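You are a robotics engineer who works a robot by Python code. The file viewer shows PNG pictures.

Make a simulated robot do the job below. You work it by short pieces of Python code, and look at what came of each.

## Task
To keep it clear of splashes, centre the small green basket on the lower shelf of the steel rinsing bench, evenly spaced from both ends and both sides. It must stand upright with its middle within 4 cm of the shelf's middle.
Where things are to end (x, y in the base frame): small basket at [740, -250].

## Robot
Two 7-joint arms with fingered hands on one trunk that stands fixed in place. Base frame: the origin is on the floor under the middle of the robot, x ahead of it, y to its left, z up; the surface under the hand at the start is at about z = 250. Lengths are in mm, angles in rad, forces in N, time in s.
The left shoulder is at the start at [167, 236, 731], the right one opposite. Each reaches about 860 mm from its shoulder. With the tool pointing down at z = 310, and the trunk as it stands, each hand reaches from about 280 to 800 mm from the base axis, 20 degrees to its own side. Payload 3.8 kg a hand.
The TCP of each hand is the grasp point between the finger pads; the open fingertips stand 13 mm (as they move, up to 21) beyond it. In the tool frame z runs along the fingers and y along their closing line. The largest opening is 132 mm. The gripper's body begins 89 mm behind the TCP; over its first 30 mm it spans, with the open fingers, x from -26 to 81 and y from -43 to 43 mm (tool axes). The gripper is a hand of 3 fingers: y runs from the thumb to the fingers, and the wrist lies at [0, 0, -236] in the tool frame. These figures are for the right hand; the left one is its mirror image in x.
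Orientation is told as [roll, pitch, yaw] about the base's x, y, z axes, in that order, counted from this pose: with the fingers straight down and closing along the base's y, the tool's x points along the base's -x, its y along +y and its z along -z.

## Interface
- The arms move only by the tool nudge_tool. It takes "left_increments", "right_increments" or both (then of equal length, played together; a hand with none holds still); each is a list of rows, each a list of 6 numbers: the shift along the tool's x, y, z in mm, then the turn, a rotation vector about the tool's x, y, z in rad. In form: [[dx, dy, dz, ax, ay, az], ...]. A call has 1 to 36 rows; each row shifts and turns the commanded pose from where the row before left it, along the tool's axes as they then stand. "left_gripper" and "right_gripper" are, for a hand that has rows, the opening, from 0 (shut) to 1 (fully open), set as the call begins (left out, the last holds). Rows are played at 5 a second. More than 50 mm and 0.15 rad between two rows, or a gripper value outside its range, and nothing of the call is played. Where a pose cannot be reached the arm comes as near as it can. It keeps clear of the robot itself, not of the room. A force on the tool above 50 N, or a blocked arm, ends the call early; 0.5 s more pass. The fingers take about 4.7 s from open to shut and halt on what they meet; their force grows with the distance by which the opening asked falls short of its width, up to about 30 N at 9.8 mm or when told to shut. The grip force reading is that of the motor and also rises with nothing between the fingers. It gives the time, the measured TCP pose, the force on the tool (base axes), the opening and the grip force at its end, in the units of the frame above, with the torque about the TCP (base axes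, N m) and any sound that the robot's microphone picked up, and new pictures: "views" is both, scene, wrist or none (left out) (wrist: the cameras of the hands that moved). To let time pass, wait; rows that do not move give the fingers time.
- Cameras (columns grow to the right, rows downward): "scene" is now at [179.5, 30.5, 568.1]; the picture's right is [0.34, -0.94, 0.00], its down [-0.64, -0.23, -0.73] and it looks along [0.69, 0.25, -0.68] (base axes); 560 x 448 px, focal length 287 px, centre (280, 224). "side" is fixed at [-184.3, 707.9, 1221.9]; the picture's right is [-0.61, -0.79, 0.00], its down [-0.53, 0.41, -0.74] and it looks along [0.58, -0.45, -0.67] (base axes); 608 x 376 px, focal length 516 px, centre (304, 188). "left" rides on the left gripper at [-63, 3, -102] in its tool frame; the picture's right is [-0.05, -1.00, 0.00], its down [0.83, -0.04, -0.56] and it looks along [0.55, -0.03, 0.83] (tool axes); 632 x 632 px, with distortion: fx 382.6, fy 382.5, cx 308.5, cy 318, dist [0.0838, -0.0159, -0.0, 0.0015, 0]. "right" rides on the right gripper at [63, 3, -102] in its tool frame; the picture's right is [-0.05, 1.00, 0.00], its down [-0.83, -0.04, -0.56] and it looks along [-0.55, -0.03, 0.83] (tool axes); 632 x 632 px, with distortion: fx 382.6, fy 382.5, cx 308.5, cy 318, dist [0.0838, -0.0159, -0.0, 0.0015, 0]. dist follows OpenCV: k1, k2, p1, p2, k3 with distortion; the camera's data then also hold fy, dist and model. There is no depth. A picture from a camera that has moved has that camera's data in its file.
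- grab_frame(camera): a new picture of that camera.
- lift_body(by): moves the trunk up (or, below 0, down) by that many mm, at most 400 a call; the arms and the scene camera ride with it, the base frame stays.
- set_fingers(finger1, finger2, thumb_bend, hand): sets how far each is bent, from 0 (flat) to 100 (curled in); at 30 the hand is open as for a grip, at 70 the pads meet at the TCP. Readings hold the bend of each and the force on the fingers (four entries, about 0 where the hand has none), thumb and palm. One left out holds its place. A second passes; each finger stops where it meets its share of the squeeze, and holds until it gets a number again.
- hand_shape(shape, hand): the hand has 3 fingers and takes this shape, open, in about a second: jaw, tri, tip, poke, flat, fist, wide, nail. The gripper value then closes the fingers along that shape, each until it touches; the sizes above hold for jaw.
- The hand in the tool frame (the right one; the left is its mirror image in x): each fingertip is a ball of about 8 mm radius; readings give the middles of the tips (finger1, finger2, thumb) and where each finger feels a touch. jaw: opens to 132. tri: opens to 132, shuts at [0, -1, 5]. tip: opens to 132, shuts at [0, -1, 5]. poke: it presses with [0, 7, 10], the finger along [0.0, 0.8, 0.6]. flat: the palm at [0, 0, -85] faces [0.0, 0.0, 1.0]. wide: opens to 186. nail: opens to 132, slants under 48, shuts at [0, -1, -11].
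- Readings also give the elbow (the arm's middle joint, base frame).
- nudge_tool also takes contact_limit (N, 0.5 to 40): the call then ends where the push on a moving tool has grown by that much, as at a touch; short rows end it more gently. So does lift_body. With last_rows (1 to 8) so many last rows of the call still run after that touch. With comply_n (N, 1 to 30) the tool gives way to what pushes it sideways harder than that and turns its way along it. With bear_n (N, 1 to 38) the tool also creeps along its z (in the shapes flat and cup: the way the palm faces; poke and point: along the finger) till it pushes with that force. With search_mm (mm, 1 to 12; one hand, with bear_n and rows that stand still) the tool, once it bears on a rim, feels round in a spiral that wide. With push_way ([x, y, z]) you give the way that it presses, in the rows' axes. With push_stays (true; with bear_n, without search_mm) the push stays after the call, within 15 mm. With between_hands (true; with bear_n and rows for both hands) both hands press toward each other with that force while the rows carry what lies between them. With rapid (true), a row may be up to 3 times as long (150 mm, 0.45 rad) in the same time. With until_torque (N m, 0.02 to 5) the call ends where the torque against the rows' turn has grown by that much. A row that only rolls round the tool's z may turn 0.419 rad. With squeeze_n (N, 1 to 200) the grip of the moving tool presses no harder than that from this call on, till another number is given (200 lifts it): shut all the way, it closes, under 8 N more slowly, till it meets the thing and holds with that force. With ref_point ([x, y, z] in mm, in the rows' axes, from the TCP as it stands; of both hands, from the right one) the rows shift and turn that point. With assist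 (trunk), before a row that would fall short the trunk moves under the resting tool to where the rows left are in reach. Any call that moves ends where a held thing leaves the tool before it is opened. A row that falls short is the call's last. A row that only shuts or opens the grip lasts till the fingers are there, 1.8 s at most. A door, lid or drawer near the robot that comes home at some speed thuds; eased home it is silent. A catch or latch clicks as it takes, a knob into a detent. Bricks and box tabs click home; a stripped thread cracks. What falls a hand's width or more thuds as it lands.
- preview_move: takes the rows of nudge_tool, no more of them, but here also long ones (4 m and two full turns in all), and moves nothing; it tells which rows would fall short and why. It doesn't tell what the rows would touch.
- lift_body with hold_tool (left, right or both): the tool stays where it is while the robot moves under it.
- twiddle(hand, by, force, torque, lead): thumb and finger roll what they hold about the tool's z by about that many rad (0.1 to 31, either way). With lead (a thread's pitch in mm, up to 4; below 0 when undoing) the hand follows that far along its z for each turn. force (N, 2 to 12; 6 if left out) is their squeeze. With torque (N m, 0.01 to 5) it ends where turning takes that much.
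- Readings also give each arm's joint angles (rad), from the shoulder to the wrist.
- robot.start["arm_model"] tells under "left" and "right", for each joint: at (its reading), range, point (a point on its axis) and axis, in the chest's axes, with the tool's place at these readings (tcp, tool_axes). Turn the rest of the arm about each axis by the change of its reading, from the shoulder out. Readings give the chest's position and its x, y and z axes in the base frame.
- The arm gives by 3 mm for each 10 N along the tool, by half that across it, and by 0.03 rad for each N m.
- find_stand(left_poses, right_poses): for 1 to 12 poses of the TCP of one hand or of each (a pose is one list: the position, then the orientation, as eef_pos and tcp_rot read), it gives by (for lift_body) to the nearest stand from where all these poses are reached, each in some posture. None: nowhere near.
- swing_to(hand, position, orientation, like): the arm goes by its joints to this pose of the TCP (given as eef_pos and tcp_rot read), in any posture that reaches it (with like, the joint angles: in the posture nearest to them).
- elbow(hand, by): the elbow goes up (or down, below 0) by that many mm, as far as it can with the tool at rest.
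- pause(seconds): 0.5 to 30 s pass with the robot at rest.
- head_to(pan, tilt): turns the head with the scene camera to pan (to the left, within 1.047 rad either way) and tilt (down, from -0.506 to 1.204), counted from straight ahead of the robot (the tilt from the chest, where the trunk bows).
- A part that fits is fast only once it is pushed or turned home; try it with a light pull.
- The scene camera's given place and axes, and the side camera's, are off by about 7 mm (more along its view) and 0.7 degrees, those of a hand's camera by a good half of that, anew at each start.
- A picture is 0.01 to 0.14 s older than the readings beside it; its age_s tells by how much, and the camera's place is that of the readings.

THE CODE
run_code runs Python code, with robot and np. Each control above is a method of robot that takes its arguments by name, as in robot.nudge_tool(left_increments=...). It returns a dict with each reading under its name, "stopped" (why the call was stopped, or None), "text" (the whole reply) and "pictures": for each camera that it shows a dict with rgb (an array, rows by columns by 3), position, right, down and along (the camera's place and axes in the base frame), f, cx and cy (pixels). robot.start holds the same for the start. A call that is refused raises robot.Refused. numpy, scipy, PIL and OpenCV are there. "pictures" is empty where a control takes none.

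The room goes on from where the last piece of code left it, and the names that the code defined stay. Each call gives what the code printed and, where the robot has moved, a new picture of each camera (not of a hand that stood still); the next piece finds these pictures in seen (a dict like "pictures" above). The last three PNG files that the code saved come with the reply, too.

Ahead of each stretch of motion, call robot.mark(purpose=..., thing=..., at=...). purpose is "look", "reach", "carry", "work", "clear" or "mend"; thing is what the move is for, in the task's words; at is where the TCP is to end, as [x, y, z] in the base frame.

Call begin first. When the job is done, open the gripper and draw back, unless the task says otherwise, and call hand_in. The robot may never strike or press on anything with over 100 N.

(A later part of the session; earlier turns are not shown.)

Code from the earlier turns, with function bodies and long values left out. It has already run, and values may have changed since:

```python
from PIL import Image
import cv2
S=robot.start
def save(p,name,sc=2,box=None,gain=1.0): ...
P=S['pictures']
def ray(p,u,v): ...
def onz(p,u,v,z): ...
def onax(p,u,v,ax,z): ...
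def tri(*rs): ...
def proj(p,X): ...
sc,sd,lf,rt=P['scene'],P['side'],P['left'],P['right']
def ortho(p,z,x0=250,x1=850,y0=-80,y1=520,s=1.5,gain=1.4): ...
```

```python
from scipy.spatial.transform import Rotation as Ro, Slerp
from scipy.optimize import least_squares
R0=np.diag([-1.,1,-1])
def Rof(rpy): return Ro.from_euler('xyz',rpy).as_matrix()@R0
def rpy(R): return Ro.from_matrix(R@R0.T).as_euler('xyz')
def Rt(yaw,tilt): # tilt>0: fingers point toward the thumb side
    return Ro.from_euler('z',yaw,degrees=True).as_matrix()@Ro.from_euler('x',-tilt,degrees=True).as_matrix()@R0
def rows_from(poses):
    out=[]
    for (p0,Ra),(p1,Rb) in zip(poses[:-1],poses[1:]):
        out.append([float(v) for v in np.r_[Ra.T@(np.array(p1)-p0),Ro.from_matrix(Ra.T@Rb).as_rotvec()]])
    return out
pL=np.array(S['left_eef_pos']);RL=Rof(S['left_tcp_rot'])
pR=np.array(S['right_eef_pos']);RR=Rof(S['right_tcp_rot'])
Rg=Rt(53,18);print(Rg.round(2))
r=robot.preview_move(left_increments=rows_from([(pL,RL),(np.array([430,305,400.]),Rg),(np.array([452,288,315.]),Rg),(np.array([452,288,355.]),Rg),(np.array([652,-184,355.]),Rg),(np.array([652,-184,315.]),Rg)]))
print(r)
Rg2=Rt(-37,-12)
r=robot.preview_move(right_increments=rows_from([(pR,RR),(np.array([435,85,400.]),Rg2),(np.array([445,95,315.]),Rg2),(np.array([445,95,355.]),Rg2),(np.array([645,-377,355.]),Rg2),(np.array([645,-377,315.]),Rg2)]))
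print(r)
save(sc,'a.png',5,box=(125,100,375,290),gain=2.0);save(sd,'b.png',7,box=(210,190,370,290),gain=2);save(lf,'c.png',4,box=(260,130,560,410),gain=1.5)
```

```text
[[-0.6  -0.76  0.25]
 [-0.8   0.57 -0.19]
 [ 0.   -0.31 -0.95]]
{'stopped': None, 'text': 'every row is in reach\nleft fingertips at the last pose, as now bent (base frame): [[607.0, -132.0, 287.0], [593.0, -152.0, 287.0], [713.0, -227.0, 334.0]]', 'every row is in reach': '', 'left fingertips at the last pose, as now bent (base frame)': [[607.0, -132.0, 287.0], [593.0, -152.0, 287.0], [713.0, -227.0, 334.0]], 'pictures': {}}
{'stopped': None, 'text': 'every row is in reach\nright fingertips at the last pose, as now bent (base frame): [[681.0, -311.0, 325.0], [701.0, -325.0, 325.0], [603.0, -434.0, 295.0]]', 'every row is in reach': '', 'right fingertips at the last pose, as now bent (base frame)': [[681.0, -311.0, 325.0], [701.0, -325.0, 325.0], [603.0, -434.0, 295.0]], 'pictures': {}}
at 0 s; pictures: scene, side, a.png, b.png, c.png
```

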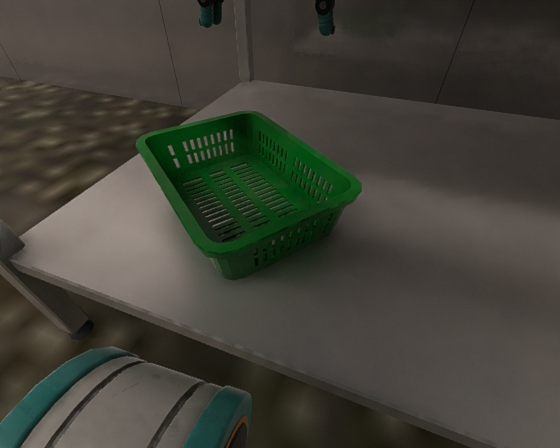

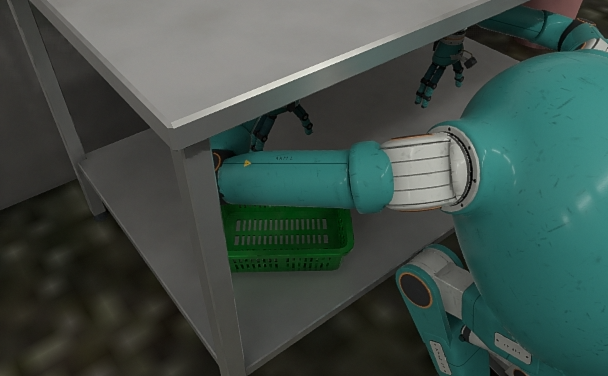

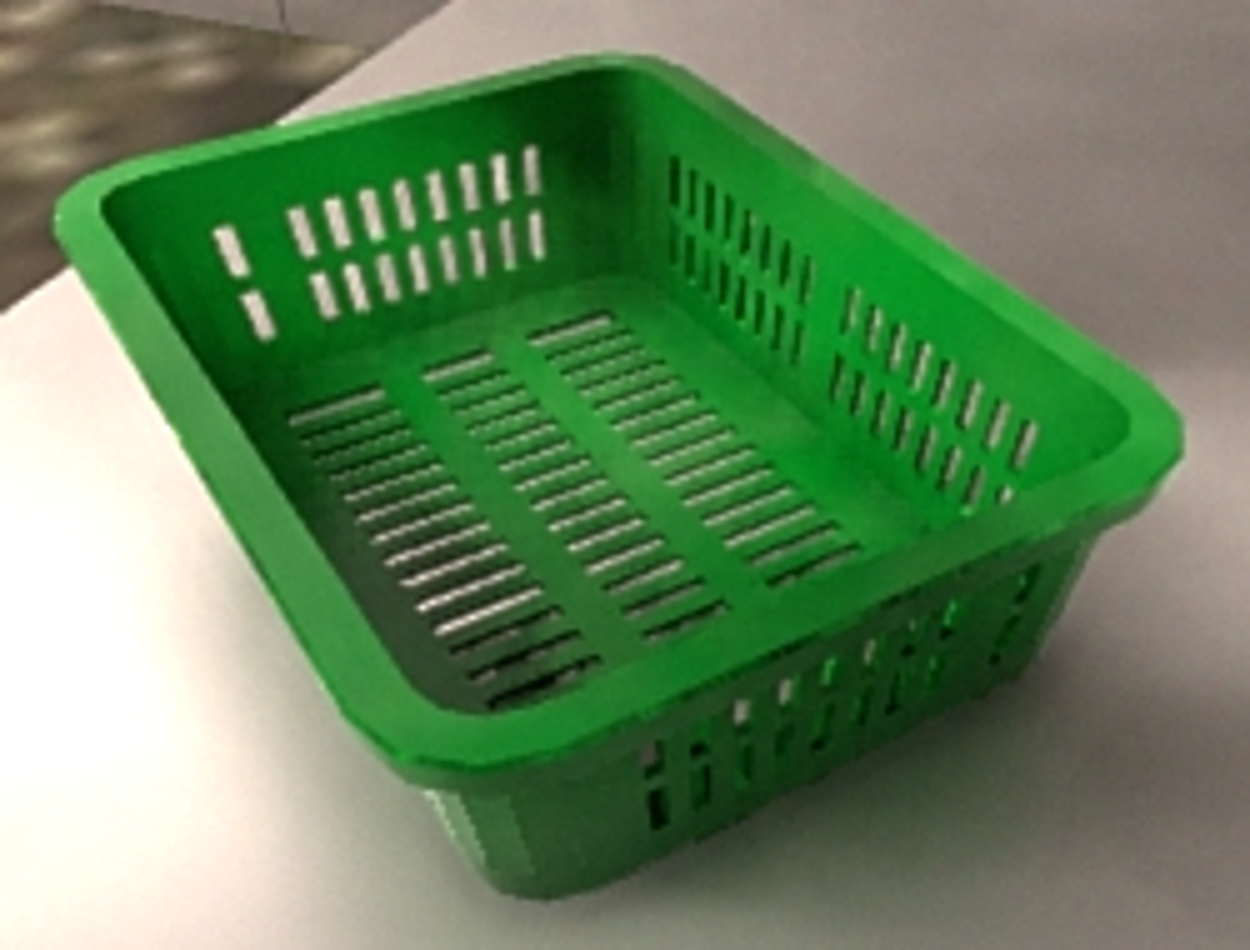

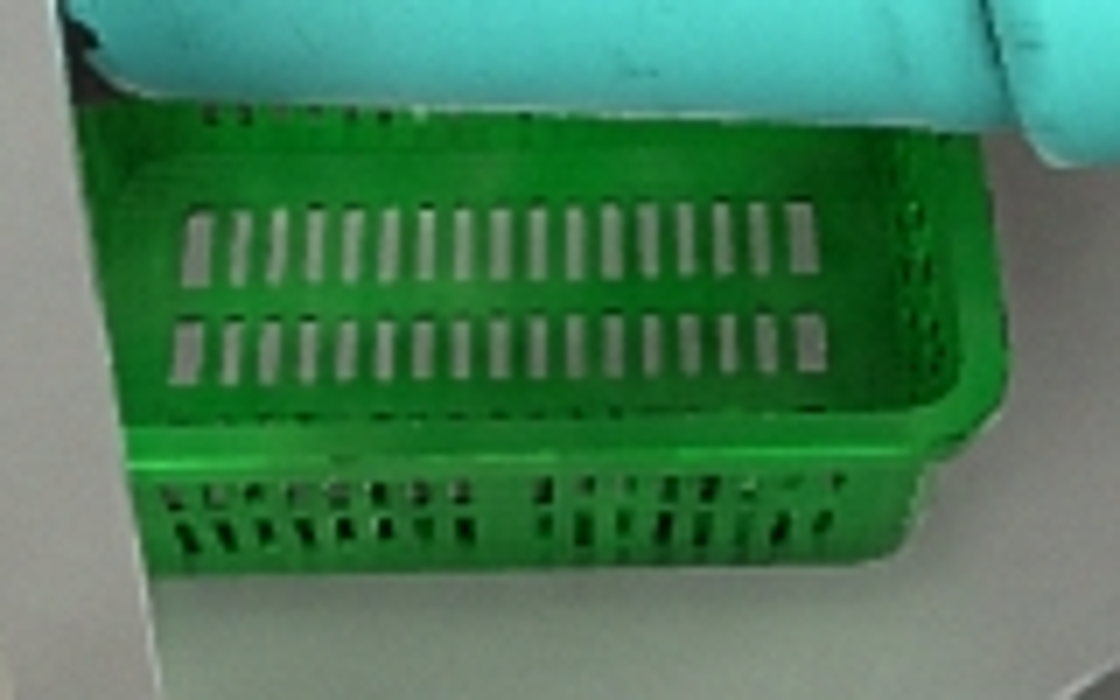

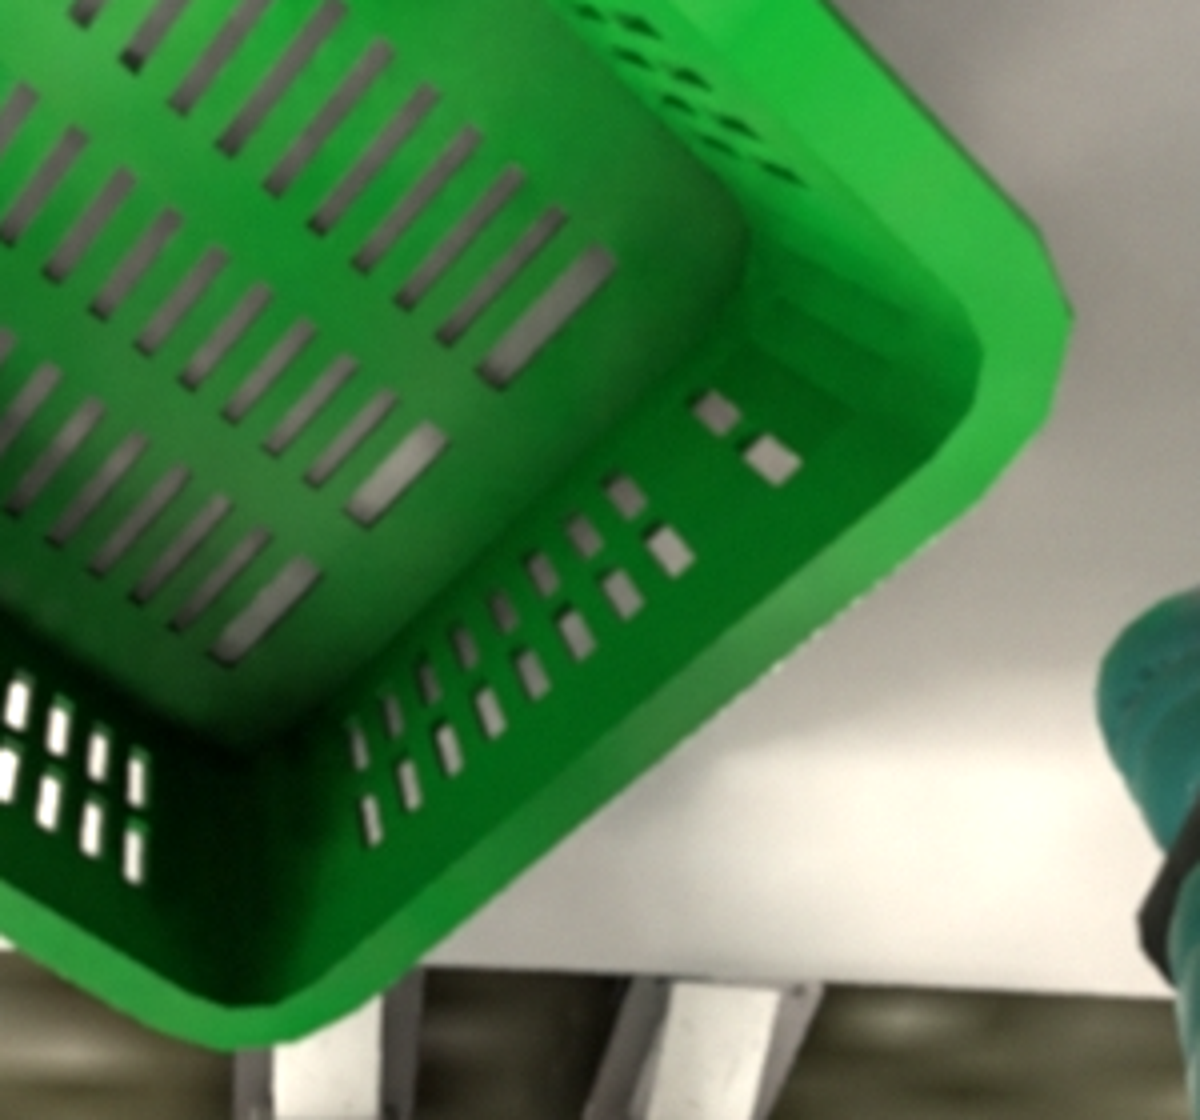

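```python
def cs(l): return [(125+u/5,100+v/5) for u,v in l]
def cl(l): return [(260+u/4,130+v/4) for u,v in l]
def c2(l): return [(u/2,v/2) for u,v in l]
def cd(l): return [(210+u/7,190+v/7) for u,v in l]
# (cam, axis(0 long,1 across), sign, outer?, pts)
obs=[('scene',1,1,0,cs([(110,230),(250,440),(410,675)])),('scene',0,1,0,cs([(135,182),(350,125),(580,68)])),('scene',1,-1,0,cs([(1110,400)])),('scene',0,-1,0,cs([(560,705),(830,590),(1100,470)])),
('scene',1,1,1,cs([(65,250),(200,480),(340,710)])),('scene',0,1,1,cs([(110,163),(330,108),(560,57)])),('scene',1,-1,1,cs([(690,72),(920,232),(1150,385)])),('scene',0,-1,1,cs([(570,748),(850,622),(1150,492)])),
('left',1,1,1,c2([(180,530),(400,660),(580,765)])),('left',1,1,0,cl([(0,880),(170,985)])),('left',0,-1,1,cl([(430,958),(700,730),(970,510)])),('left',0,-1,0,cl([(330,975),(620,725),(930,462)])),('left',1,-1,1,cl([(830,0),(1030,220)])+c2([(712,0)])),('left',0,1,0,c2([(75,0),(0,250)])),
('side',1,1,0,cd([(130,428),(900,412)])),('side',1,1,1,cd([(130,468),(900,458)])),('side',0,-1,1,cd([(980,150),(1008,340)]))]
def adj(p,d):
    q=dict(p);Rr=Ro.from_rotvec(d[3:]).as_matrix();q['position']=p['position']+d[:3]
    for k in('right','down','along'):q[k]=Rr@p[k]
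    return q
pts=[[('scene',cs([(570,325)])[0]),('left',(372/2,36/2)),('side',cd([(198,250)])[0])],
[('scene',cs([(458,365)])[0]),('left',(311/2,160/2)),('side',cd([(186,352)])[0])],
[('scene',cs([(337,404)])[0]),('left',(258/2,272/2))],
[('left',cl([(548,315)])[0]),('side',cd([(802,238)])[0])],[('left',cl([(398,472)])[0]),('side',cd([(811,343)])[0])],
[('scene',cs([(232,252)])[0]),('left',(72/2,255/2))],[('scene',cs([(259,315)])[0]),('left',(126/2,246/2))]]
edge={'scene':[(25/2.5,652/2.5),(600/2.5,870/2.5),(1290/2.5,1118/2.5)],'left':c2([(180,724),(530,735),(1100,758)]),'side':[(615/2.5,920/2.5),(1135/2.5,570/2.5)]}
def res(x):
    cx,cy,th,L,W,w,z,xe,zs=x[:9];C={k:adj(P[k],x[9+6*i:15+6*i]) for i,k in enumerate(['scene','left','side'])}
    ax=[np.array([np.cos(th),np.sin(th)]),np.array([-np.sin(th),np.cos(th)])];o=[]
    for c,a,s,out,ps in obs:
        for u,v in ps:
            X=onz(C[c],u,v,z)[:2]-[cx,cy];o.append((s*X@ax[a]-([L,W][a]/2-(0 if out else w)))/1.5)
    for pp in pts:
        rs=[ray(C[c],*uv) for c,uv in pp];A=sum(np.eye(3)-np.outer(d,d) for _,d in rs);b=sum((np.eye(3)-np.outer(d,d))@q for q,d in rs);X=np.linalg.solve(A,b)
        for q,d in rs:o+=list(np.cross(X-q,d)/1.2)
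    for c in edge:
        for uv in edge[c]:o.append((onz(C[c],*uv,zs)[0]-xe)/2.5)
    o.append((zs-250)/4)
    for i,s in enumerate([1,.55,1]):o+=list(x[9+6*i:12+6*i]/(5*s))+list(x[12+6*i:15+6*i]/(.008*s))
    return np.array(o)
f=least_squares(res,np.r_[540,222,.925,350,250,16,338,303,250,np.zeros(18)],x_scale=np.r_[1,1,.01,np.ones(6),np.tile([1,1,1,.002,.002,.002],3)])
print(f.x[:9].round(3),np.degrees(f.x[2]),f.x[9:].reshape(3,6).round(4),np.std(f.fun))
CD={k:f.x[9+6*i:15+6*i] for i,k in enumerate(['scene','left','side'])};C={k:adj(P[k],CD[k]) for k in CD}
th=f.x[2];B=np.array([[np.cos(th),np.sin(th),0],[-np.sin(th),np.cos(th),0],[0,0,1]]);c0=np.r_[f.x[:2],0]
for pp in pts:
    X,e=tri(*[ray(C[c],*uv) for c,uv in pp]);print(X,e,(B@(X-c0)).round(1))
print('foot near long',[(B@(onz(C['side'],*uv,f.x[8])-c0)).round() for uv in cd([(200,576),(800,565)])])
print('leg',[onz(C['scene'],u/2.5,v/2.5,250).round() for u,v in [(62,612),(22,648)]])
def fk(side,q,rd=S):
    m=S['arm_model'][side];T=np.eye(4);ps=[]
    for a,p,ax_,qq in zip(m['at'],m['point'],m['axis'],q):
        p=np.array(p);ps.append((T@np.r_[p,1])[:3]);Rr=Ro.from_rotvec(np.array(ax_)/np.linalg.norm(ax_)*(qq-a)).as_matrix();M=np.eye(4);M[:3,:3]=Rr;M[:3,3]=p-Rr@p;T=T@M
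    A=np.array(rd['chest axes']).T;c=np.array(rd['chest position'])
    return A@(T@np.r_[m['tcp'],1])[:3]+c,A@T[:3,:3]@np.array(m['tool_axes']).T,np.array(ps)@A.T+c
print([a.round(2) for a in fk('left',S['left_joint angles'])])
def ikstep(side,q,p,R):
    q=np.array(q,float)
    for it in range(30):
        p0,Ra,_=fk(side,q);e=np.r_[(p-p0)/300,Ro.from_matrix(R@Ra.T).as_rotvec()]
        if np.linalg.norm(e)<1e-4:break
        J=np.zeros((6,7))
        for j in range(7):
            d=q.copy();d[j]+=1e-4;p1,Rb,_=fk(side,d);J[:,j]=np.r_[(p1-p0)/300,Ro.from_matrix(Rb@Ra.T).as_rotvec()]/1e-4
        q+=J.T@np.linalg.solve(J@J.T+1e-4*np.eye(6),e)
    return q
def sim(side,q,poses,n=6):
    for (p0,Ra),(p1,Rb) in zip(poses[:-1],poses[1:]):
        sl=Slerp([0,1],Ro.from_matrix([Ra,Rb]))
        for i,t in enumerate(np.linspace(0,1,n+1)[1:]):
            q=ikstep(side,q,np.array(p0)+(np.array(p1)-p0)*t,sl(t).as_matrix())
            if i%3==2:
                p,_,ps=fk(side,q);print(p.round(),q.round(2),'elbow',ps[3].round(),'wrist',ps[5].round())
    return q
sim('left',S['left_joint angles'],[(pL,RL),([430,305,400.],Rg),([452,288,315.],Rg),([652,-184,355.],Rg),([652,-184,315.],Rg)])
sim('right',S['right_joint angles'],[(pR,RR),([435,85,400.],Rg2),([445,95,315.],Rg2),([645,-377,315.],Rg2)])
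```

```text
[540.833 223.712   0.931 343.126 248.836  15.751 339.596 305.882 248.615] 53.34315047352246 [[ 6.27670e+00 -2.51340e+00  1.13063e+01 -1.47000e-02  6.20000e-03
  -3.90000e-03]
 [-1.55770e+00  6.47600e-01 -2.77960e+00 -1.50000e-03 -2.00000e-04
  -3.90000e-03]
 [-1.12750e+00  3.72300e-01  4.60000e-02  2.20000e-03 -1.30000e-03
   1.70000e-03]] 0.6457705682189313
[647.1 282.  255.6] [0.9, 0.5, 0.5] [110.2 -50.5 255.6]
[607.8 312.3 253.7] [0.4, 0.3, 0.4] [111.   -0.8 253.7]
[566.4 342.7 253.6] [0.1, 0.1] [110.7  50.5 253.6]
[516.7 101.7 253.2] [0.2, 0.2] [-112.3  -53.5  253.2]
[475.  132.  252.5] [0.4, 0.4] [-112.9   -1.9  252.5]
[576.7 383.6 306.3] [0.7, 0.7] [149.7  66.7 306.3]
[576.7 378.8 280. ] [0.5, 0.5] [145.8  63.8 280. ]
foot near long [array([ 99.,  96., 249.]), array([-105.,   95.,  249.])]
leg [array([334., 492., 250.]), array([306., 487., 250.])]
[array([569.05, 187.35, 521.05]), array([[-1.,  0., -0.],
       [ 0.,  1., -0.],
       [ 0., -0., -1.]]), array([[136.52, 172.9 , 729.95],
       [167.05, 234.8 , 730.89],
       [236.22, 296.64, 703.78],
       [418.28, 421.9 , 649.24],
       [484.8 , 354.65, 680.62],
       [569.12, 187.4 , 757.39],
       [569.15, 187.46, 702.4 ]])]
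[499. 247. 460.] [ 1.2   1.4  -0.34  2.26 -1.77  1.58 -0.06] elbow [304. 517. 649.] wrist [474. 276. 694.]
[430. 305. 400.] [ 0.15  1.6   0.26  2.42 -2.01  1.    0.34] elbow [182. 562. 713.] wrist [372. 349. 625.]
[441. 296. 357.] [ 0.45  1.58 -0.15  2.35 -2.14  0.96  0.39] elbow [205. 557. 688.] wrist [383. 340. 582.]
[452. 288. 315.] [ 0.6   1.42 -0.32  2.25 -2.24  1.01  0.34] elbow [206. 546. 632.] wrist [394. 332. 540.]
[552.  52. 335.] [ 1.36  0.72 -0.74  1.95 -2.46  1.56  0.51] elbow [362. 358. 502.] wrist [494.  96. 560.]
[ 652. -184.  355.] [ 1.9   0.07 -0.83  0.88 -2.5   1.34  0.41] elbow [425. 107. 582.] wrist [ 594. -140.  580.]
[ 652. -184.  335.] [ 1.89  0.05 -0.84  0.82 -2.51  1.29  0.39] elbow [421. 103. 578.] wrist [ 594. -140.  560.]
[ 652. -184.  315.] [ 1.88  0.03 -0.85  0.75 -2.52  1.23  0.37] elbow [416.  98. 575.] wrist [ 594. -140.  540.]
[ 481. -108.  441.] [ 1.5   0.89 -0.63  2.22  1.15 -1.91  0.12] elbow [ 392. -394.  559.] wrist [ 470. -130.  676.]
[435.  85. 400.] [ 1.59  0.36 -0.94  2.    0.74 -1.9   0.66] elbow [ 401. -226.  508.] wrist [405.  46. 631.]
[440.  90. 358.] [ 1.55  0.37 -1.    1.92  0.68 -1.79  0.61] elbow [ 390. -233.  496.] wrist [410.  51. 589.]
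[445.  95. 315.] [ 1.51  0.36 -1.05  1.82  0.62 -1.67  0.57] elbow [ 380. -235.  486.] wrist [415.  56. 546.]
[ 545. -141.  315.] [ 1.34  0.99 -0.77  1.93  0.95 -1.41  0.15] elbow [ 352. -431.  547.] wrist [ 515. -180.  546.]
[ 645. -377.  315.] [ 1.31  1.25 -0.61  1.36  1.37 -1.21 -0.61] elbow [ 332. -488.  610.] wrist [ 615. -416.  546.]
at 0 s; pictures: none, as the robot has not moved
```

```python
from scipy.interpolate import CubicSpline
u_=B[0].copy();Rg=Rt(np.degrees(th)-90,-25)
G=c0-152*u_+[0,0,305];PRE=G-85*Rg[:,2]
TG=np.array([740,-250,0.]);G2=G+TG-c0
print(G,PRE,G2,Rg.round(2))
def bez(ctrl,Ra,Rb,n,rot_end=1.0):
    ctrl=np.array(ctrl,float);ts=np.linspace(0,1,400)
    from math import comb
    k=len(ctrl)-1;c=sum(comb(k,i)*np.outer(ts**i*(1-ts)**(k-i),ctrl[i]) for i in range(k+1))
    s=np.r_[0,np.cumsum(np.linalg.norm(np.diff(c,axis=0),axis=1))];s=s/max(s[-1],1e-9) if s[-1]>1e-6 else ts
    sl=Slerp([0,1],Ro.from_matrix([Ra,Rb]));out=[]
    for t in np.linspace(0,1,n+1):
        e=t*t*(3-2*t);out.append((np.array([np.interp(e,s,c[:,j]) for j in range(3)]),sl(min(1,e/rot_end)).as_matrix()))
    return out
def mx(rows): a=np.array(rows);return np.linalg.norm(a[:,:3],axis=1).max().round(1),np.linalg.norm(a[:,3:],axis=1).max().round(3)
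path1=bez([pR,PRE-70*Rg[:,2]+[25,-20,0],PRE],RR,Rg,16)
rows1=rows_from(path1);print(mx(rows1))
print(robot.preview_move(right_increments=rows_from(path1+[(G,Rg),(G+[0,0,50],Rg),(G2+[0,0,50],Rg),(G2,Rg),(G2-110*Rg[:,2],Rg)]))['text'])
sim('right',S['right_joint angles'],path1[::4]+[(G,Rg),(G2,Rg),(G2-110*Rg[:,2],Rg)],n=3)
print('knee',tri(ray(C['scene'],270/2.5,868/2.5),ray(C['left'],660/2,960/2)),tri(ray(C['scene'],600/2.5,968/2.5),ray(C['left'],812/2,960/2)))
print(proj(C['side'],[740,-250,300]),proj(C['scene'],[740,-250,300]))
```

```text
[450.08579896 101.77408659 305.        ] [428.63927565  72.95609919 382.0361619 ] [ 649.25278581 -371.93827585  305.        ] [[-0.8   0.54  0.25]
 [ 0.6   0.73  0.34]
 [ 0.    0.42 -0.91]]
(np.float64(37.8), np.float64(0.072))
every row is in reach
right fingertips at the last pose, as now bent (base frame): [[655.0, -346.0, 431.0], [674.0, -361.0, 431.0], [584.0, -462.0, 369.0]]
[ 510. -241.  474.] [ 1.35  1.25 -0.36  2.16  1.38 -1.82 -0.41] elbow [ 340. -489.  622.] wrist [ 505. -255.  710.]
[ 474. -108.  453.] [ 1.43  0.94 -0.55  2.32  1.15 -1.83  0.12] elbow [ 376. -415.  559.] wrist [ 451. -153.  684.]
[440.  22. 417.] [ 1.45  0.6  -0.83  2.29  0.73 -1.8   0.5 ] elbow [ 380. -314.  499.] wrist [393. -49. 637.]
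[429.  73. 382.] [ 1.4   0.47 -0.96  2.19  0.51 -1.71  0.6 ] elbow [ 361. -280.  474.] wrist [369.  -7. 596.]
[450. 102. 305.] [ 1.36  0.42 -1.03  1.92  0.42 -1.47  0.53] elbow [ 346. -268.  462.] wrist [390.  22. 519.]
[ 649. -372.  305.] [ 1.24  1.32 -0.67  1.35  1.64 -0.92 -0.8 ] elbow [ 313. -505.  620.] wrist [ 590. -452.  519.]
[ 621. -409.  405.] [ 1.13  1.61 -0.55  1.54  1.84 -0.97 -0.79] elbow [ 278. -540.  699.] wrist [ 562. -489.  619.]
knee (array([234.1, 160.8, 365. ]), [14.4, 14.4]) (array([242.3,  69.7, 358.1]), [5.3, 5.3])
[[367.03670139 121.57534087]] [[532.78106786 174.69312152]]
at 0 s; pictures: scene, side
```

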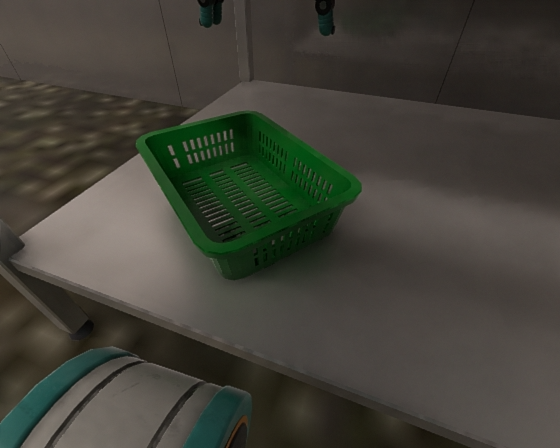

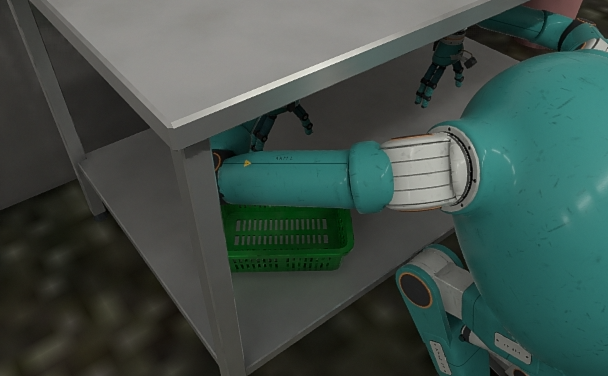

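```python
robot.mark(purpose='reach',thing='small green basket',at=[float(v) for v in G.round()])
r=robot.nudge_tool(right_increments=rows1,right_gripper=0.5)
print(r['text'])
```

```text
time: 3.7
left_eef_pos: [567.2, 188.3, 520.7]
left_tcp_rot: [0.0, 0.0, -0.001]
left_force: [0.5, -0.1, -0.5]
left_ft_torque: [0.01, 0.04, -0.01]
left_opening: 131.6
left_grasp_force: 0.1
left_shape: jaw
left_bend: [30.0, 30.0, 30.0]
left_finger forces: [0.0, 0.1, 0.0, 0.0, 0.0, 0.0]
left_fingertips: [[-12.3, 73.9, 4.6], [13.1, 74.4, 4.8], [-0.4, -74.9, 3.5]]
left_joint angles: [1.754, 1.089, -0.616, 1.915, -1.749, 1.958, -0.468]
left_elbow: [416.0, 424.3, 647.6]
right_eef_pos: [429.8, 73.0, 383.3]
right_tcp_rot: [0.434, 0.0, -0.636]
right_force: [-0.7, -0.3, -0.4]
right_ft_torque: [-0.03, -0.01, 0.0]
right_opening: 65.1
right_grasp_force: 0.1
right_shape: jaw
right_bend: [50.0, 50.0, 50.0]
right_finger forces: [0.0, 0.0, 0.1, 0.0, 0.0, 0.0]
right_fingertips: [[12.1, 40.9, 6.0], [-12.2, 41.7, 4.7], [0.5, -42.2, 3.7]]
right_joint angles: [1.456, 0.51, -1.002, 2.192, 0.548, -1.681, 0.653]
right_elbow: [374.0, -285.1, 487.5]
right joints allow a turn about the tool's z of: [2.094, -5.411]
trunk travel left (down, up): [-47.0, 434.0]
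chest position: [122.8, -1.0, 745.0]
chest axes: [[0.6811, 0.0, -0.7322], [0.0, 1.0, 0.0], [0.7322, 0.0, 0.6811]]
head pan, tilt: [0.349, 0.747]
at 4 s; pictures: scene, right, side
```

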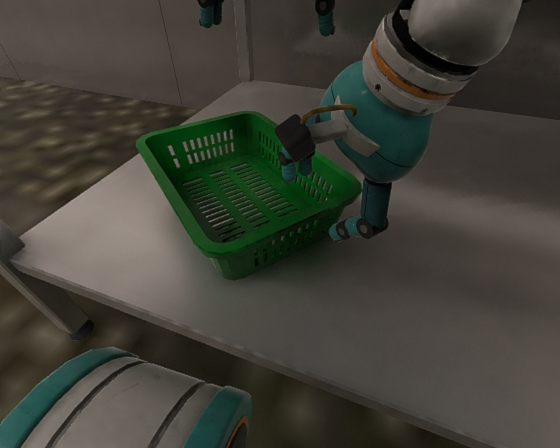

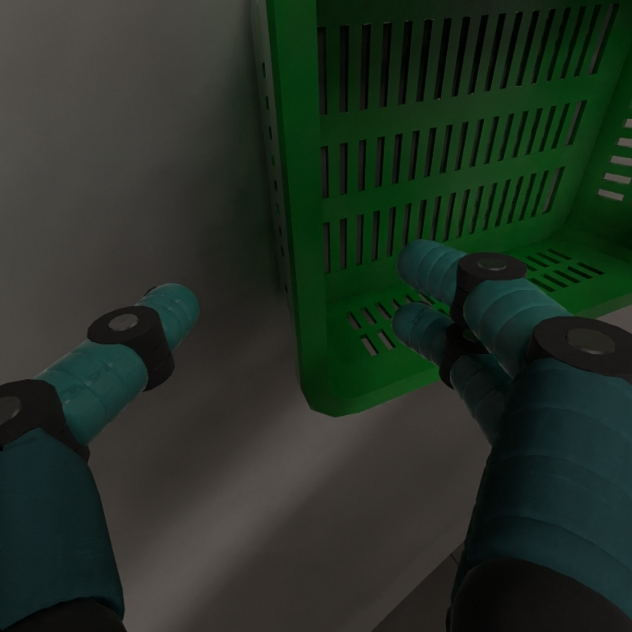

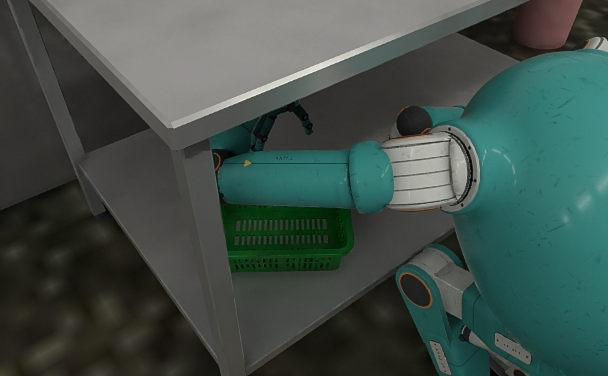

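```python
L_,W_,w_,zr=f.x[3:7]
def rimpts(c,Rb=None):
    Rb=B.T if Rb is None else Rb;out=[]
    for w in (0,w_):
        a,b=L_/2-w,W_/2-w;cs_=[(a,b),(-a,b),(-a,-b),(a,-b),(a,b)]
        out.append(np.array([np.r_[np.array(p)+(np.array(q)-p)*t,0] for p,q in zip(cs_[:-1],cs_[1:]) for t in np.linspace(0,1,30)])@Rb.T+c)
    return np.vstack(out)
def over(p,X,name,s=2,gain=1.8):
    im=cv2.resize(np.clip(p['rgb']*gain,0,255).astype(np.uint8),None,fx=s,fy=s,interpolation=cv2.INTER_CUBIC)
    d=(X-p['position']);ok=(d@p['along'])/np.linalg.norm(d,axis=1)>.55
    for u,v in proj(p,X[ok]):cv2.circle(im,(int(u*s),int(v*s)),2,(255,0,0),-1)
    Image.fromarray(im).save(name)
over(seen['right'],rimpts(c0+[0,0,zr]),'a.png')
p=seen['right'];pt=np.array(r['right_eef_pos']);Rr=Rof(r['right_tcp_rot'])
def tool_at(p,pt,Rr,u,v,x):
    o,d=ray(p,u,v);o=Rr.T@(o-pt);d=Rr.T@d;return (o+d*(x-o[0])/d[0]).round(1)
for u,v,x in [(123,321,10),(3,409,11),(491,263,22),(591,341,23),(173,308,0),(428,265,12)]:print(tool_at(p,pt,Rr,u,v,x))
save(seen['side'],'b.png',4,box=(380,0,608,140),gain=1.5);save(seen['scene'],'c.png',5,box=(250,80,430,270),gain=2)
print([onz(C['side'],u,v,249).round() for u,v in [(459,33),(519,61)]],[onz(C['side'],u/2.5,v/2.5,249).round() for u,v in [(197,408),(540,893),(370,322)]],[onz(C['scene'],u/2.5,v/2.5,249).round() for u,v in [(60,590),(600,210),(640,201),(1398,298)]])
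```

```text
[ 10.  -47.9 -21.9]
[ 11.  -56.9 -50.9]
[ 22.   39.  -23.2]
[ 23.   41.9 -53. ]
[  0.  -44.6  -0.3]
[12.  31.8 -2.6]
[array([ 1026., -1042.,   249.]), array([  729., -1036.,   249.])] [array([1158.,  516.,  249.]), array([364., 516., 249.]), array([1193.,  279.,  249.])] [array([348., 513., 249.]), array([1127.,  509.,  249.]), array([1183.,  473.,  249.]), array([1193., -446.,  249.])]
at 4 s; pictures: a.png, b.png, c.png
```

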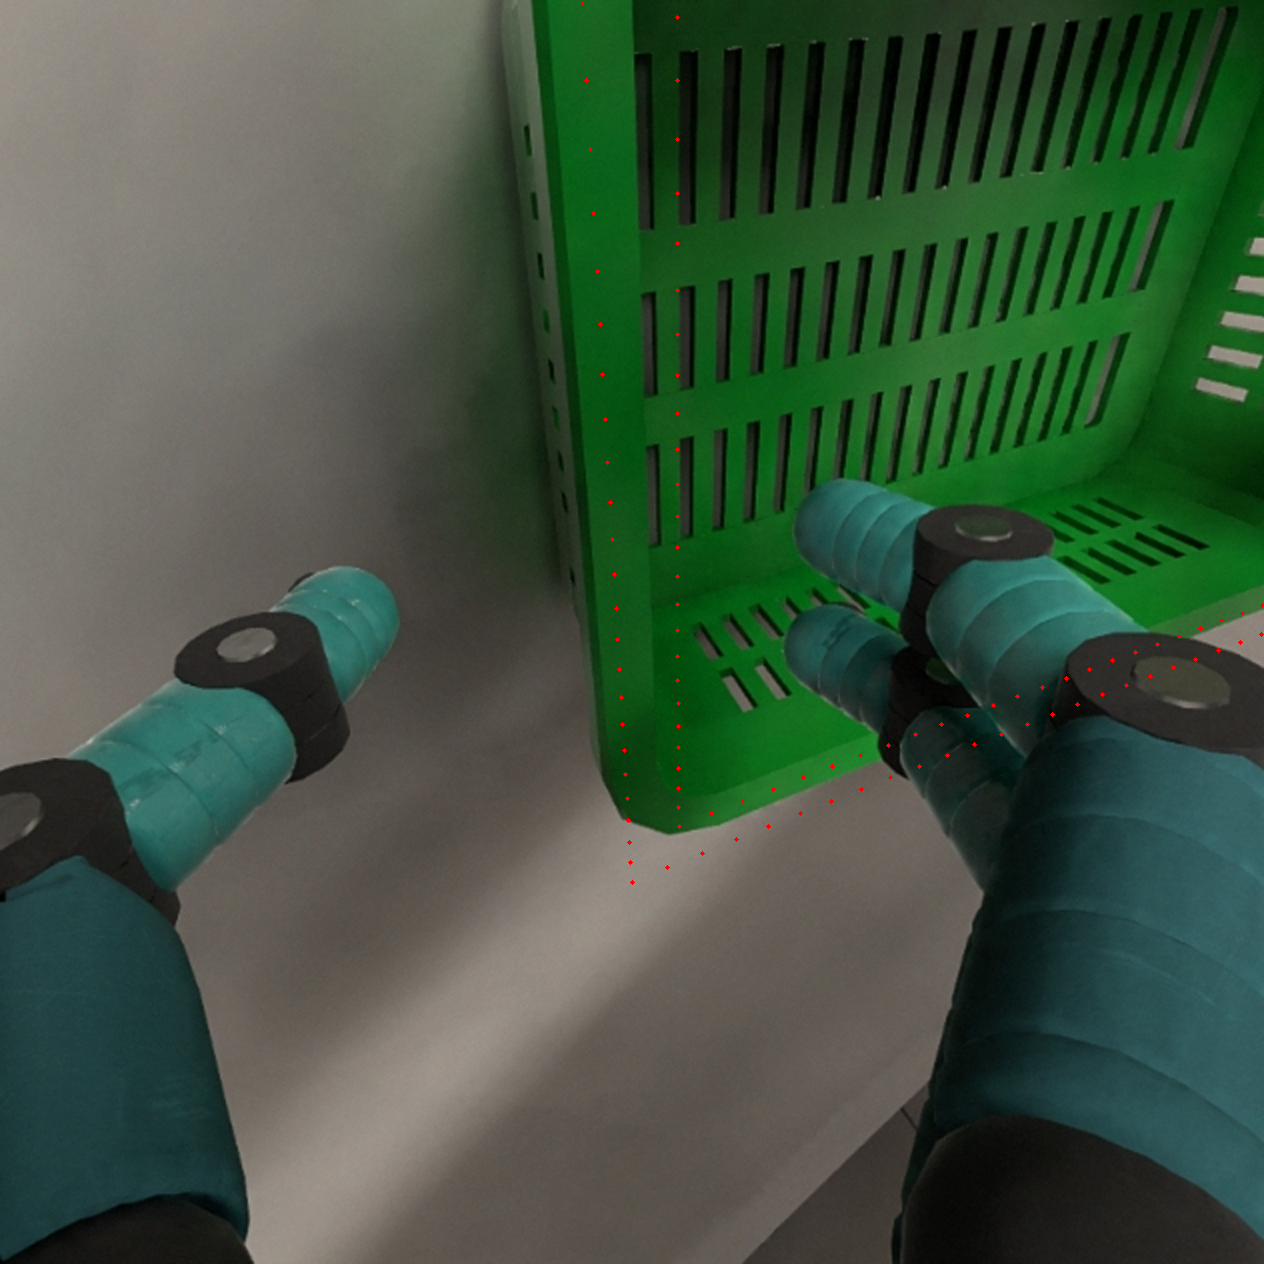

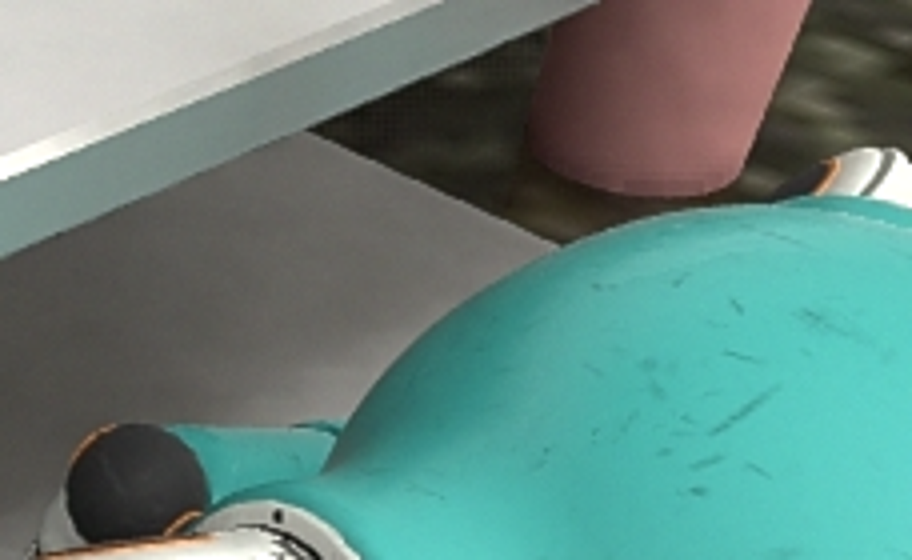

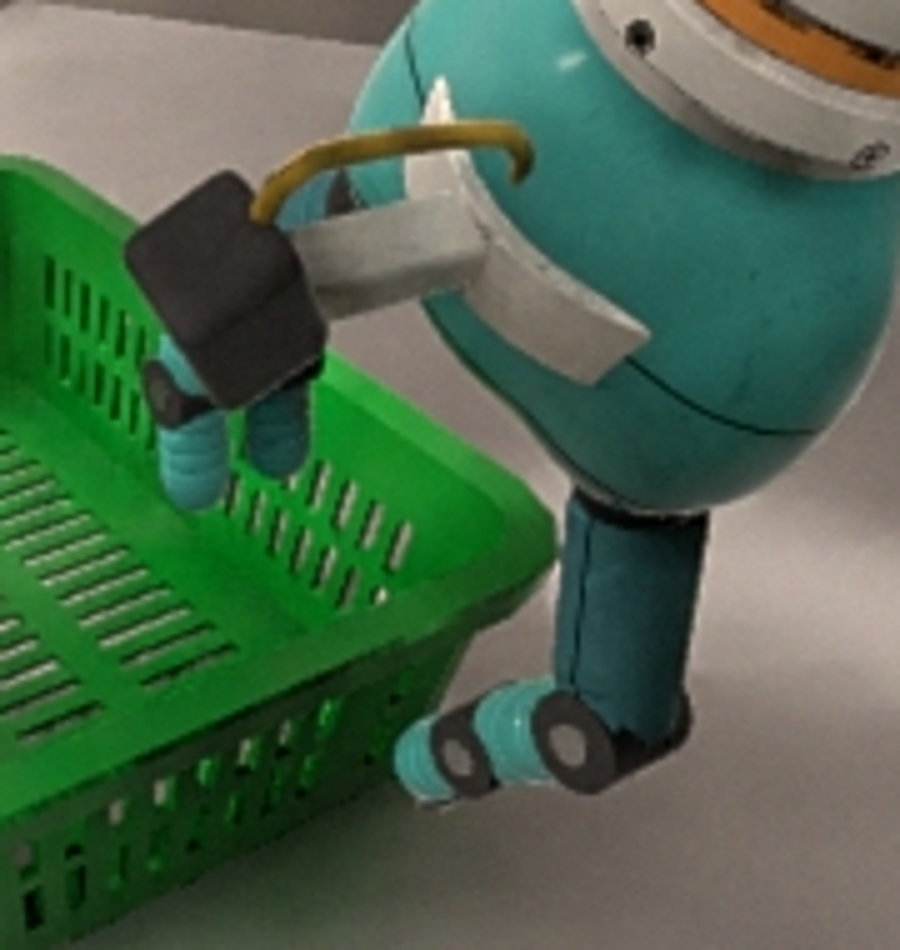

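```python
Rh=Rt(np.degrees(th)-90,-21)
G=c0-153*u_+[0,0,304]
rows=rows_from(bez([PRE,G],Rg,Rh,7));print(mx(rows))
r=robot.nudge_tool(right_increments=rows,right_gripper=0.38)
def show(r):
    print(r['stopped'],[l for l in r['text'].split('\n') if not l.startswith(('left_','chest axes','trunk','head'))])
show(r)
if r['stopped'] is None and np.linalg.norm(r['right_force'])<4 and max(r['right_finger forces'])<1:
    r=robot.nudge_tool(right_increments=[[0]*6]*2,right_gripper=0.0)
    show(r)
```

```text
(np.float64(18.2), np.float64(0.015))
None ['time: 5.4', 'right_eef_pos: [451.1, 100.9, 305.0]', 'right_tcp_rot: [0.367, 0.003, -0.637]', 'right_force: [0.4, -0.1, 0.1]', 'right_ft_torque: [-0.01, -0.01, -0.01]', 'right_opening: 50.4', 'right_grasp_force: 0.0', 'right_shape: jaw', 'right_bend: [55.0, 55.0, 54.0]', 'right_finger forces: [0.0, 0.0, 0.0, 0.1, 0.0, 0.0]', 'right_fingertips: [[11.3, 33.2, 4.7], [-11.6, 33.2, 4.6], [-0.4, -34.1, 4.2]]', 'right_joint angles: [1.45, 0.429, -1.077, 1.883, 0.51, -1.501, 0.574]', 'right_elbow: [366.8, -256.9, 478.4]', "right joints allow a turn about the tool's z of: [1.92, -5.411]", 'chest position: [122.8, -1.0, 744.7]']
None ['time: 8.3', 'right_eef_pos: [451.0, 100.1, 303.2]', 'right_tcp_rot: [0.364, 0.0, -0.638]', 'right_force: [0.5, -0.8, -0.2]', 'right_mean force: [0.05, 0.01, 0.15]', 'right_ft_torque: [-0.03, 0.02, 0.01]', 'right_opening: 2.1', 'right_grasp_force: 29.9', 'right_shape: jaw', 'right_bend: [71.0, 71.0, 68.0]', 'right_finger forces: [13.9, 13.7, 0.1, 0.1, 27.9, 0.0]', 'right_fingertips: [[12.4, 4.5, 5.1], [-11.8, 4.9, 5.5], [-0.2, -9.3, 2.0]]', 'right_touch: [[12.2, 0.6, 3.7], [-12.0, 1.1, 4.2], [-0.1, -3.9, 3.7]]', 'right_joint angles: [1.449, 0.429, -1.079, 1.883, 0.51, -1.501, 0.574]', 'right_elbow: [366.8, -256.9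, 478.4]', "right joints allow a turn about the tool's z of: [1.92, -5.411]", 'chest position: [122.9, -1.0, 744.7]']
at 8 s; pictures: scene, right, side
```

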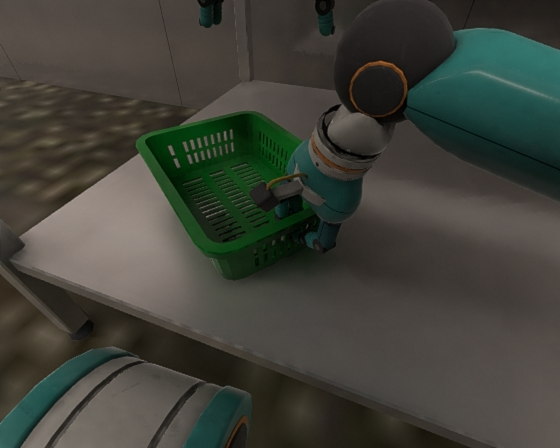

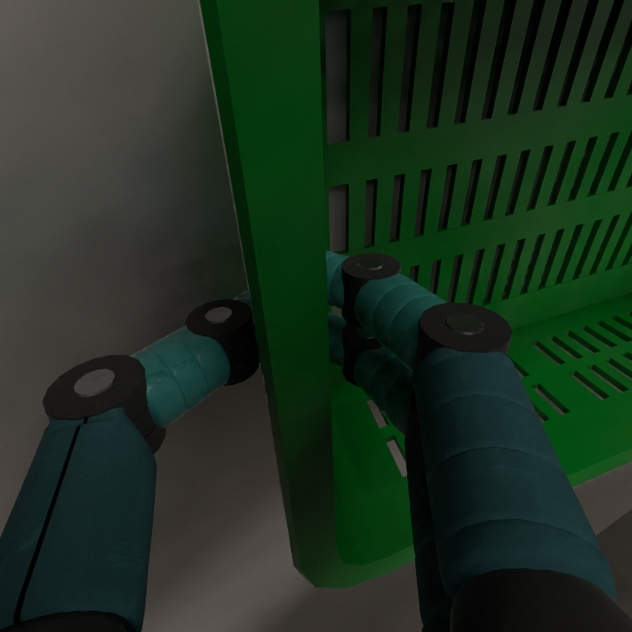

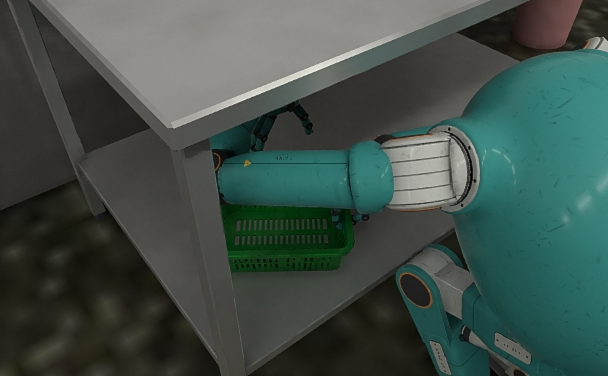

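```python
p=seen['right'];pt=np.array(r['right_eef_pos']);Rr=Rof(r['right_tcp_rot']);Pg=dict(seen);ptg,Rrg=pt.copy(),Rr.copy()
for u,v,x in [(219,314,10),(94,383,11),(371,264,22),(465,324,23)]:print(tool_at(p,pt,Rr,u,v,x))
for a,z in [(L_/2,zr),(L_/2-w_,zr)]:print((Rr.T@(c0-a*u_+[0,0,z]-pt)).round(1))
over(seen['right'],rimpts(c0+[0,0,zr]),'a.png',gain=2.5)
save(seen['scene'],'c.png',6,box=(230,150,370,280),gain=2.2)
```

```text
[ 10.  -23.1 -18.4]
[ 11.  -42.9 -43.7]
[ 22.   15.8 -18. ]
[ 23.   28.3 -45.7]
[  1.8  -4.6 -40.7]
[  1.7  10.1 -35.1]
at 8 s; pictures: a.png, c.png
```

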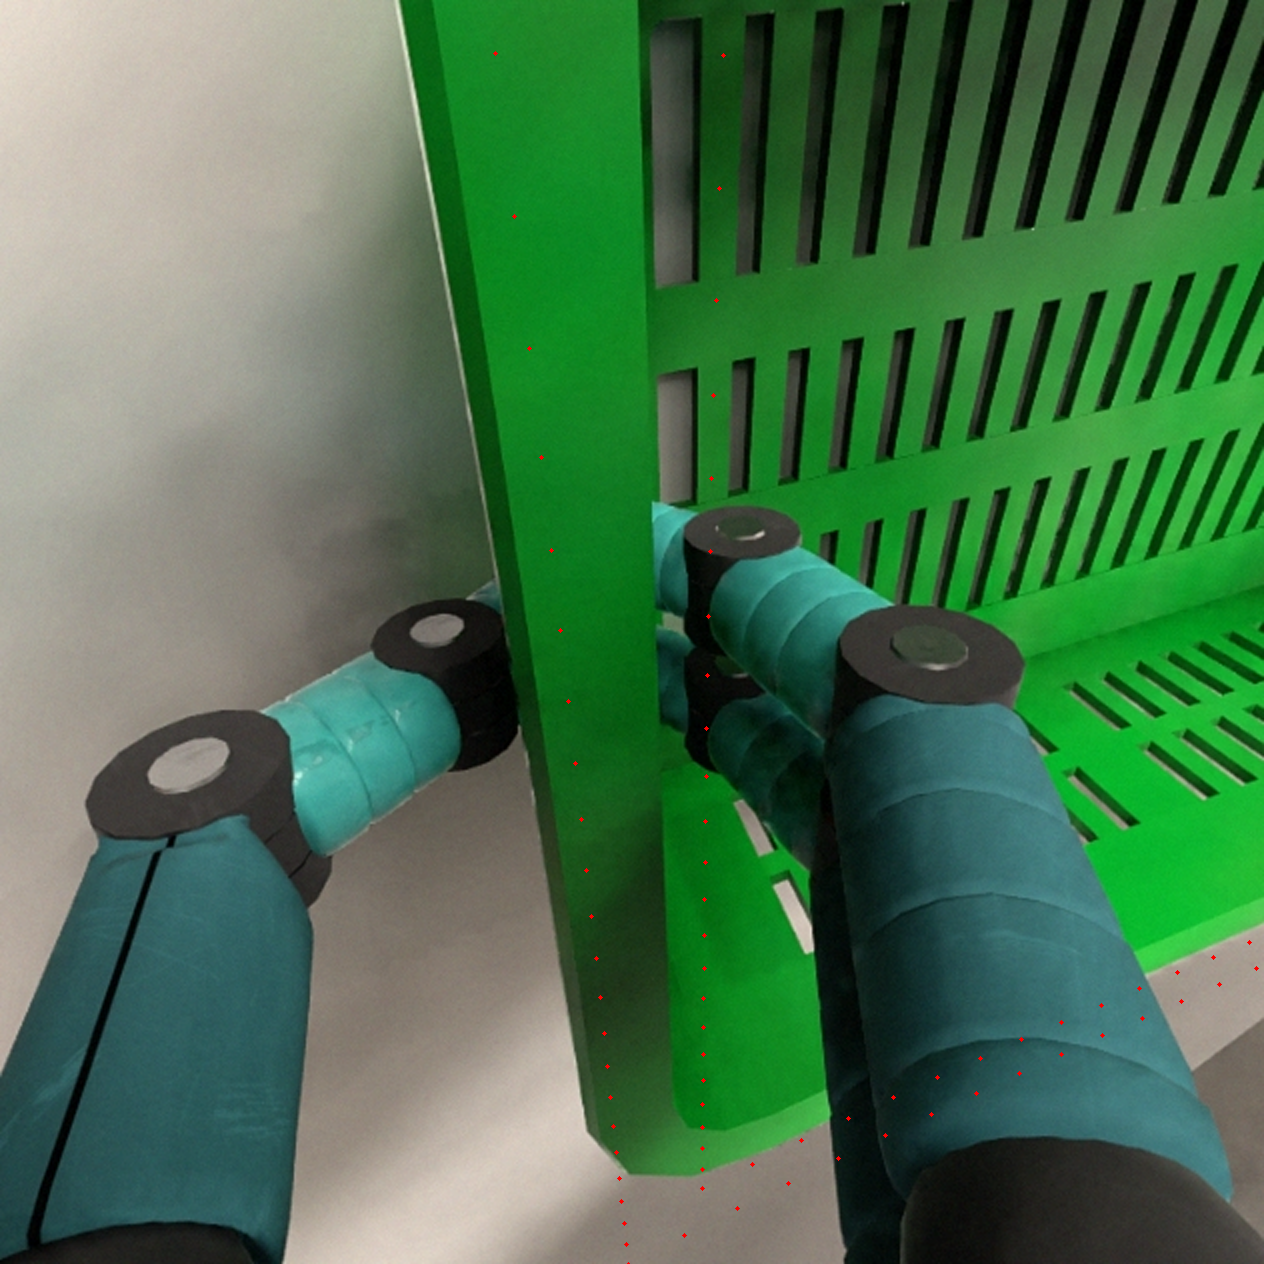

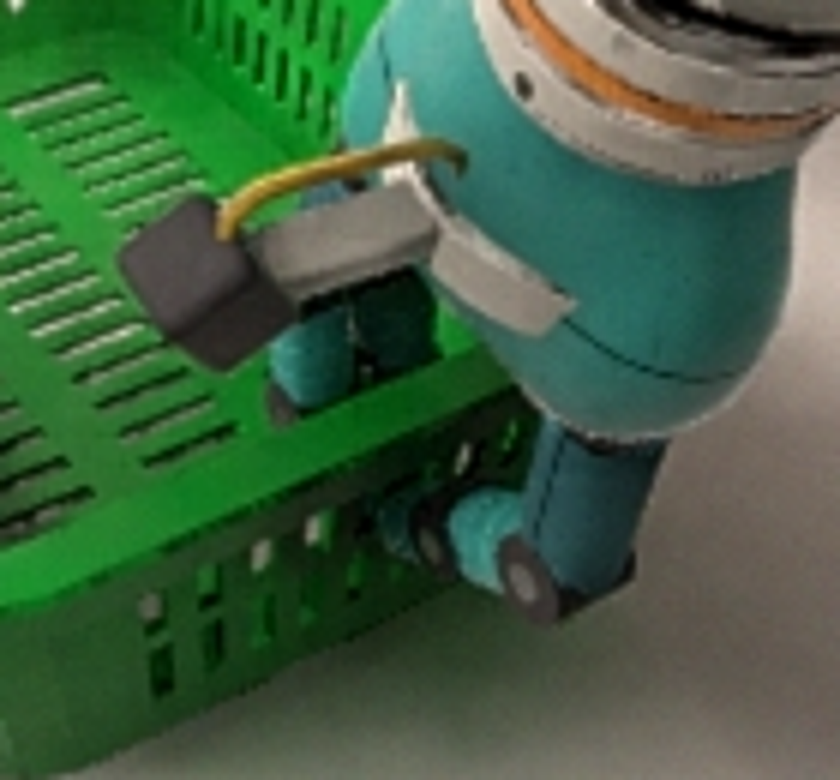

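```python
G2=G+TG-c0
robot.mark(purpose='carry',thing='small green basket',at=[float(v) for v in G2.round()])
Rc=Rt(np.degrees(th)-90,-34);UP=G+[6,-10,50]
print(robot.preview_move(right_increments=rows_from([(G,Rh),(UP,Rc),(G2+[0,0,50],Rc),(G2,Rc)]))['text'])
rows=rows_from(bez([G,G+[0,0,35],UP],Rh,Rc,8,rot_end=0.8));print(mx(rows))
r=robot.nudge_tool(right_increments=rows);show(r)
```

```text
every row is in reach
right fingertips at the last pose, as now bent (base frame): [[645.0, -359.0, 302.0], [664.0, -374.0, 302.0], [647.0, -377.0, 296.0]]
(np.float64(9.6), np.float64(0.052))
None ['time: 10.5', 'right_eef_pos: [456.3, 91.0, 352.7]', 'right_tcp_rot: [0.595, 0.002, -0.636]', 'right_force: [0.2, 0.1, -2.4]', 'right_ft_torque: [-0.37, 0.19, -0.01]', 'right_opening: 1.3', 'right_grasp_force: 30.0', 'right_shape: jaw', 'right_bend: [70.0, 70.0, 68.0]', 'right_finger forces: [16.3, 16.7, 0.0, 0.1, 33.0, 0.0]', 'right_fingertips: [[12.7, 7.1, 6.0], [-11.9, 7.8, 5.7], [0.0, -7.6, 1.2]]', 'right_touch: [[10.6, 3.6, 3.2], [-12.3, 2.6, 2.8], [-0.2, -3.9, 5.4]]', 'right_joint angles: [1.375, 0.55, -1.031, 2.112, 0.393, -1.4, 0.6]', 'right_elbow: [355.4, -303.8, 475.2]', "right joints allow a turn about the tool's z of: [1.92, -5.585]", 'chest position: [123.0, -0.9, 744.7]']
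at 11 s; pictures: scene, right, side
```

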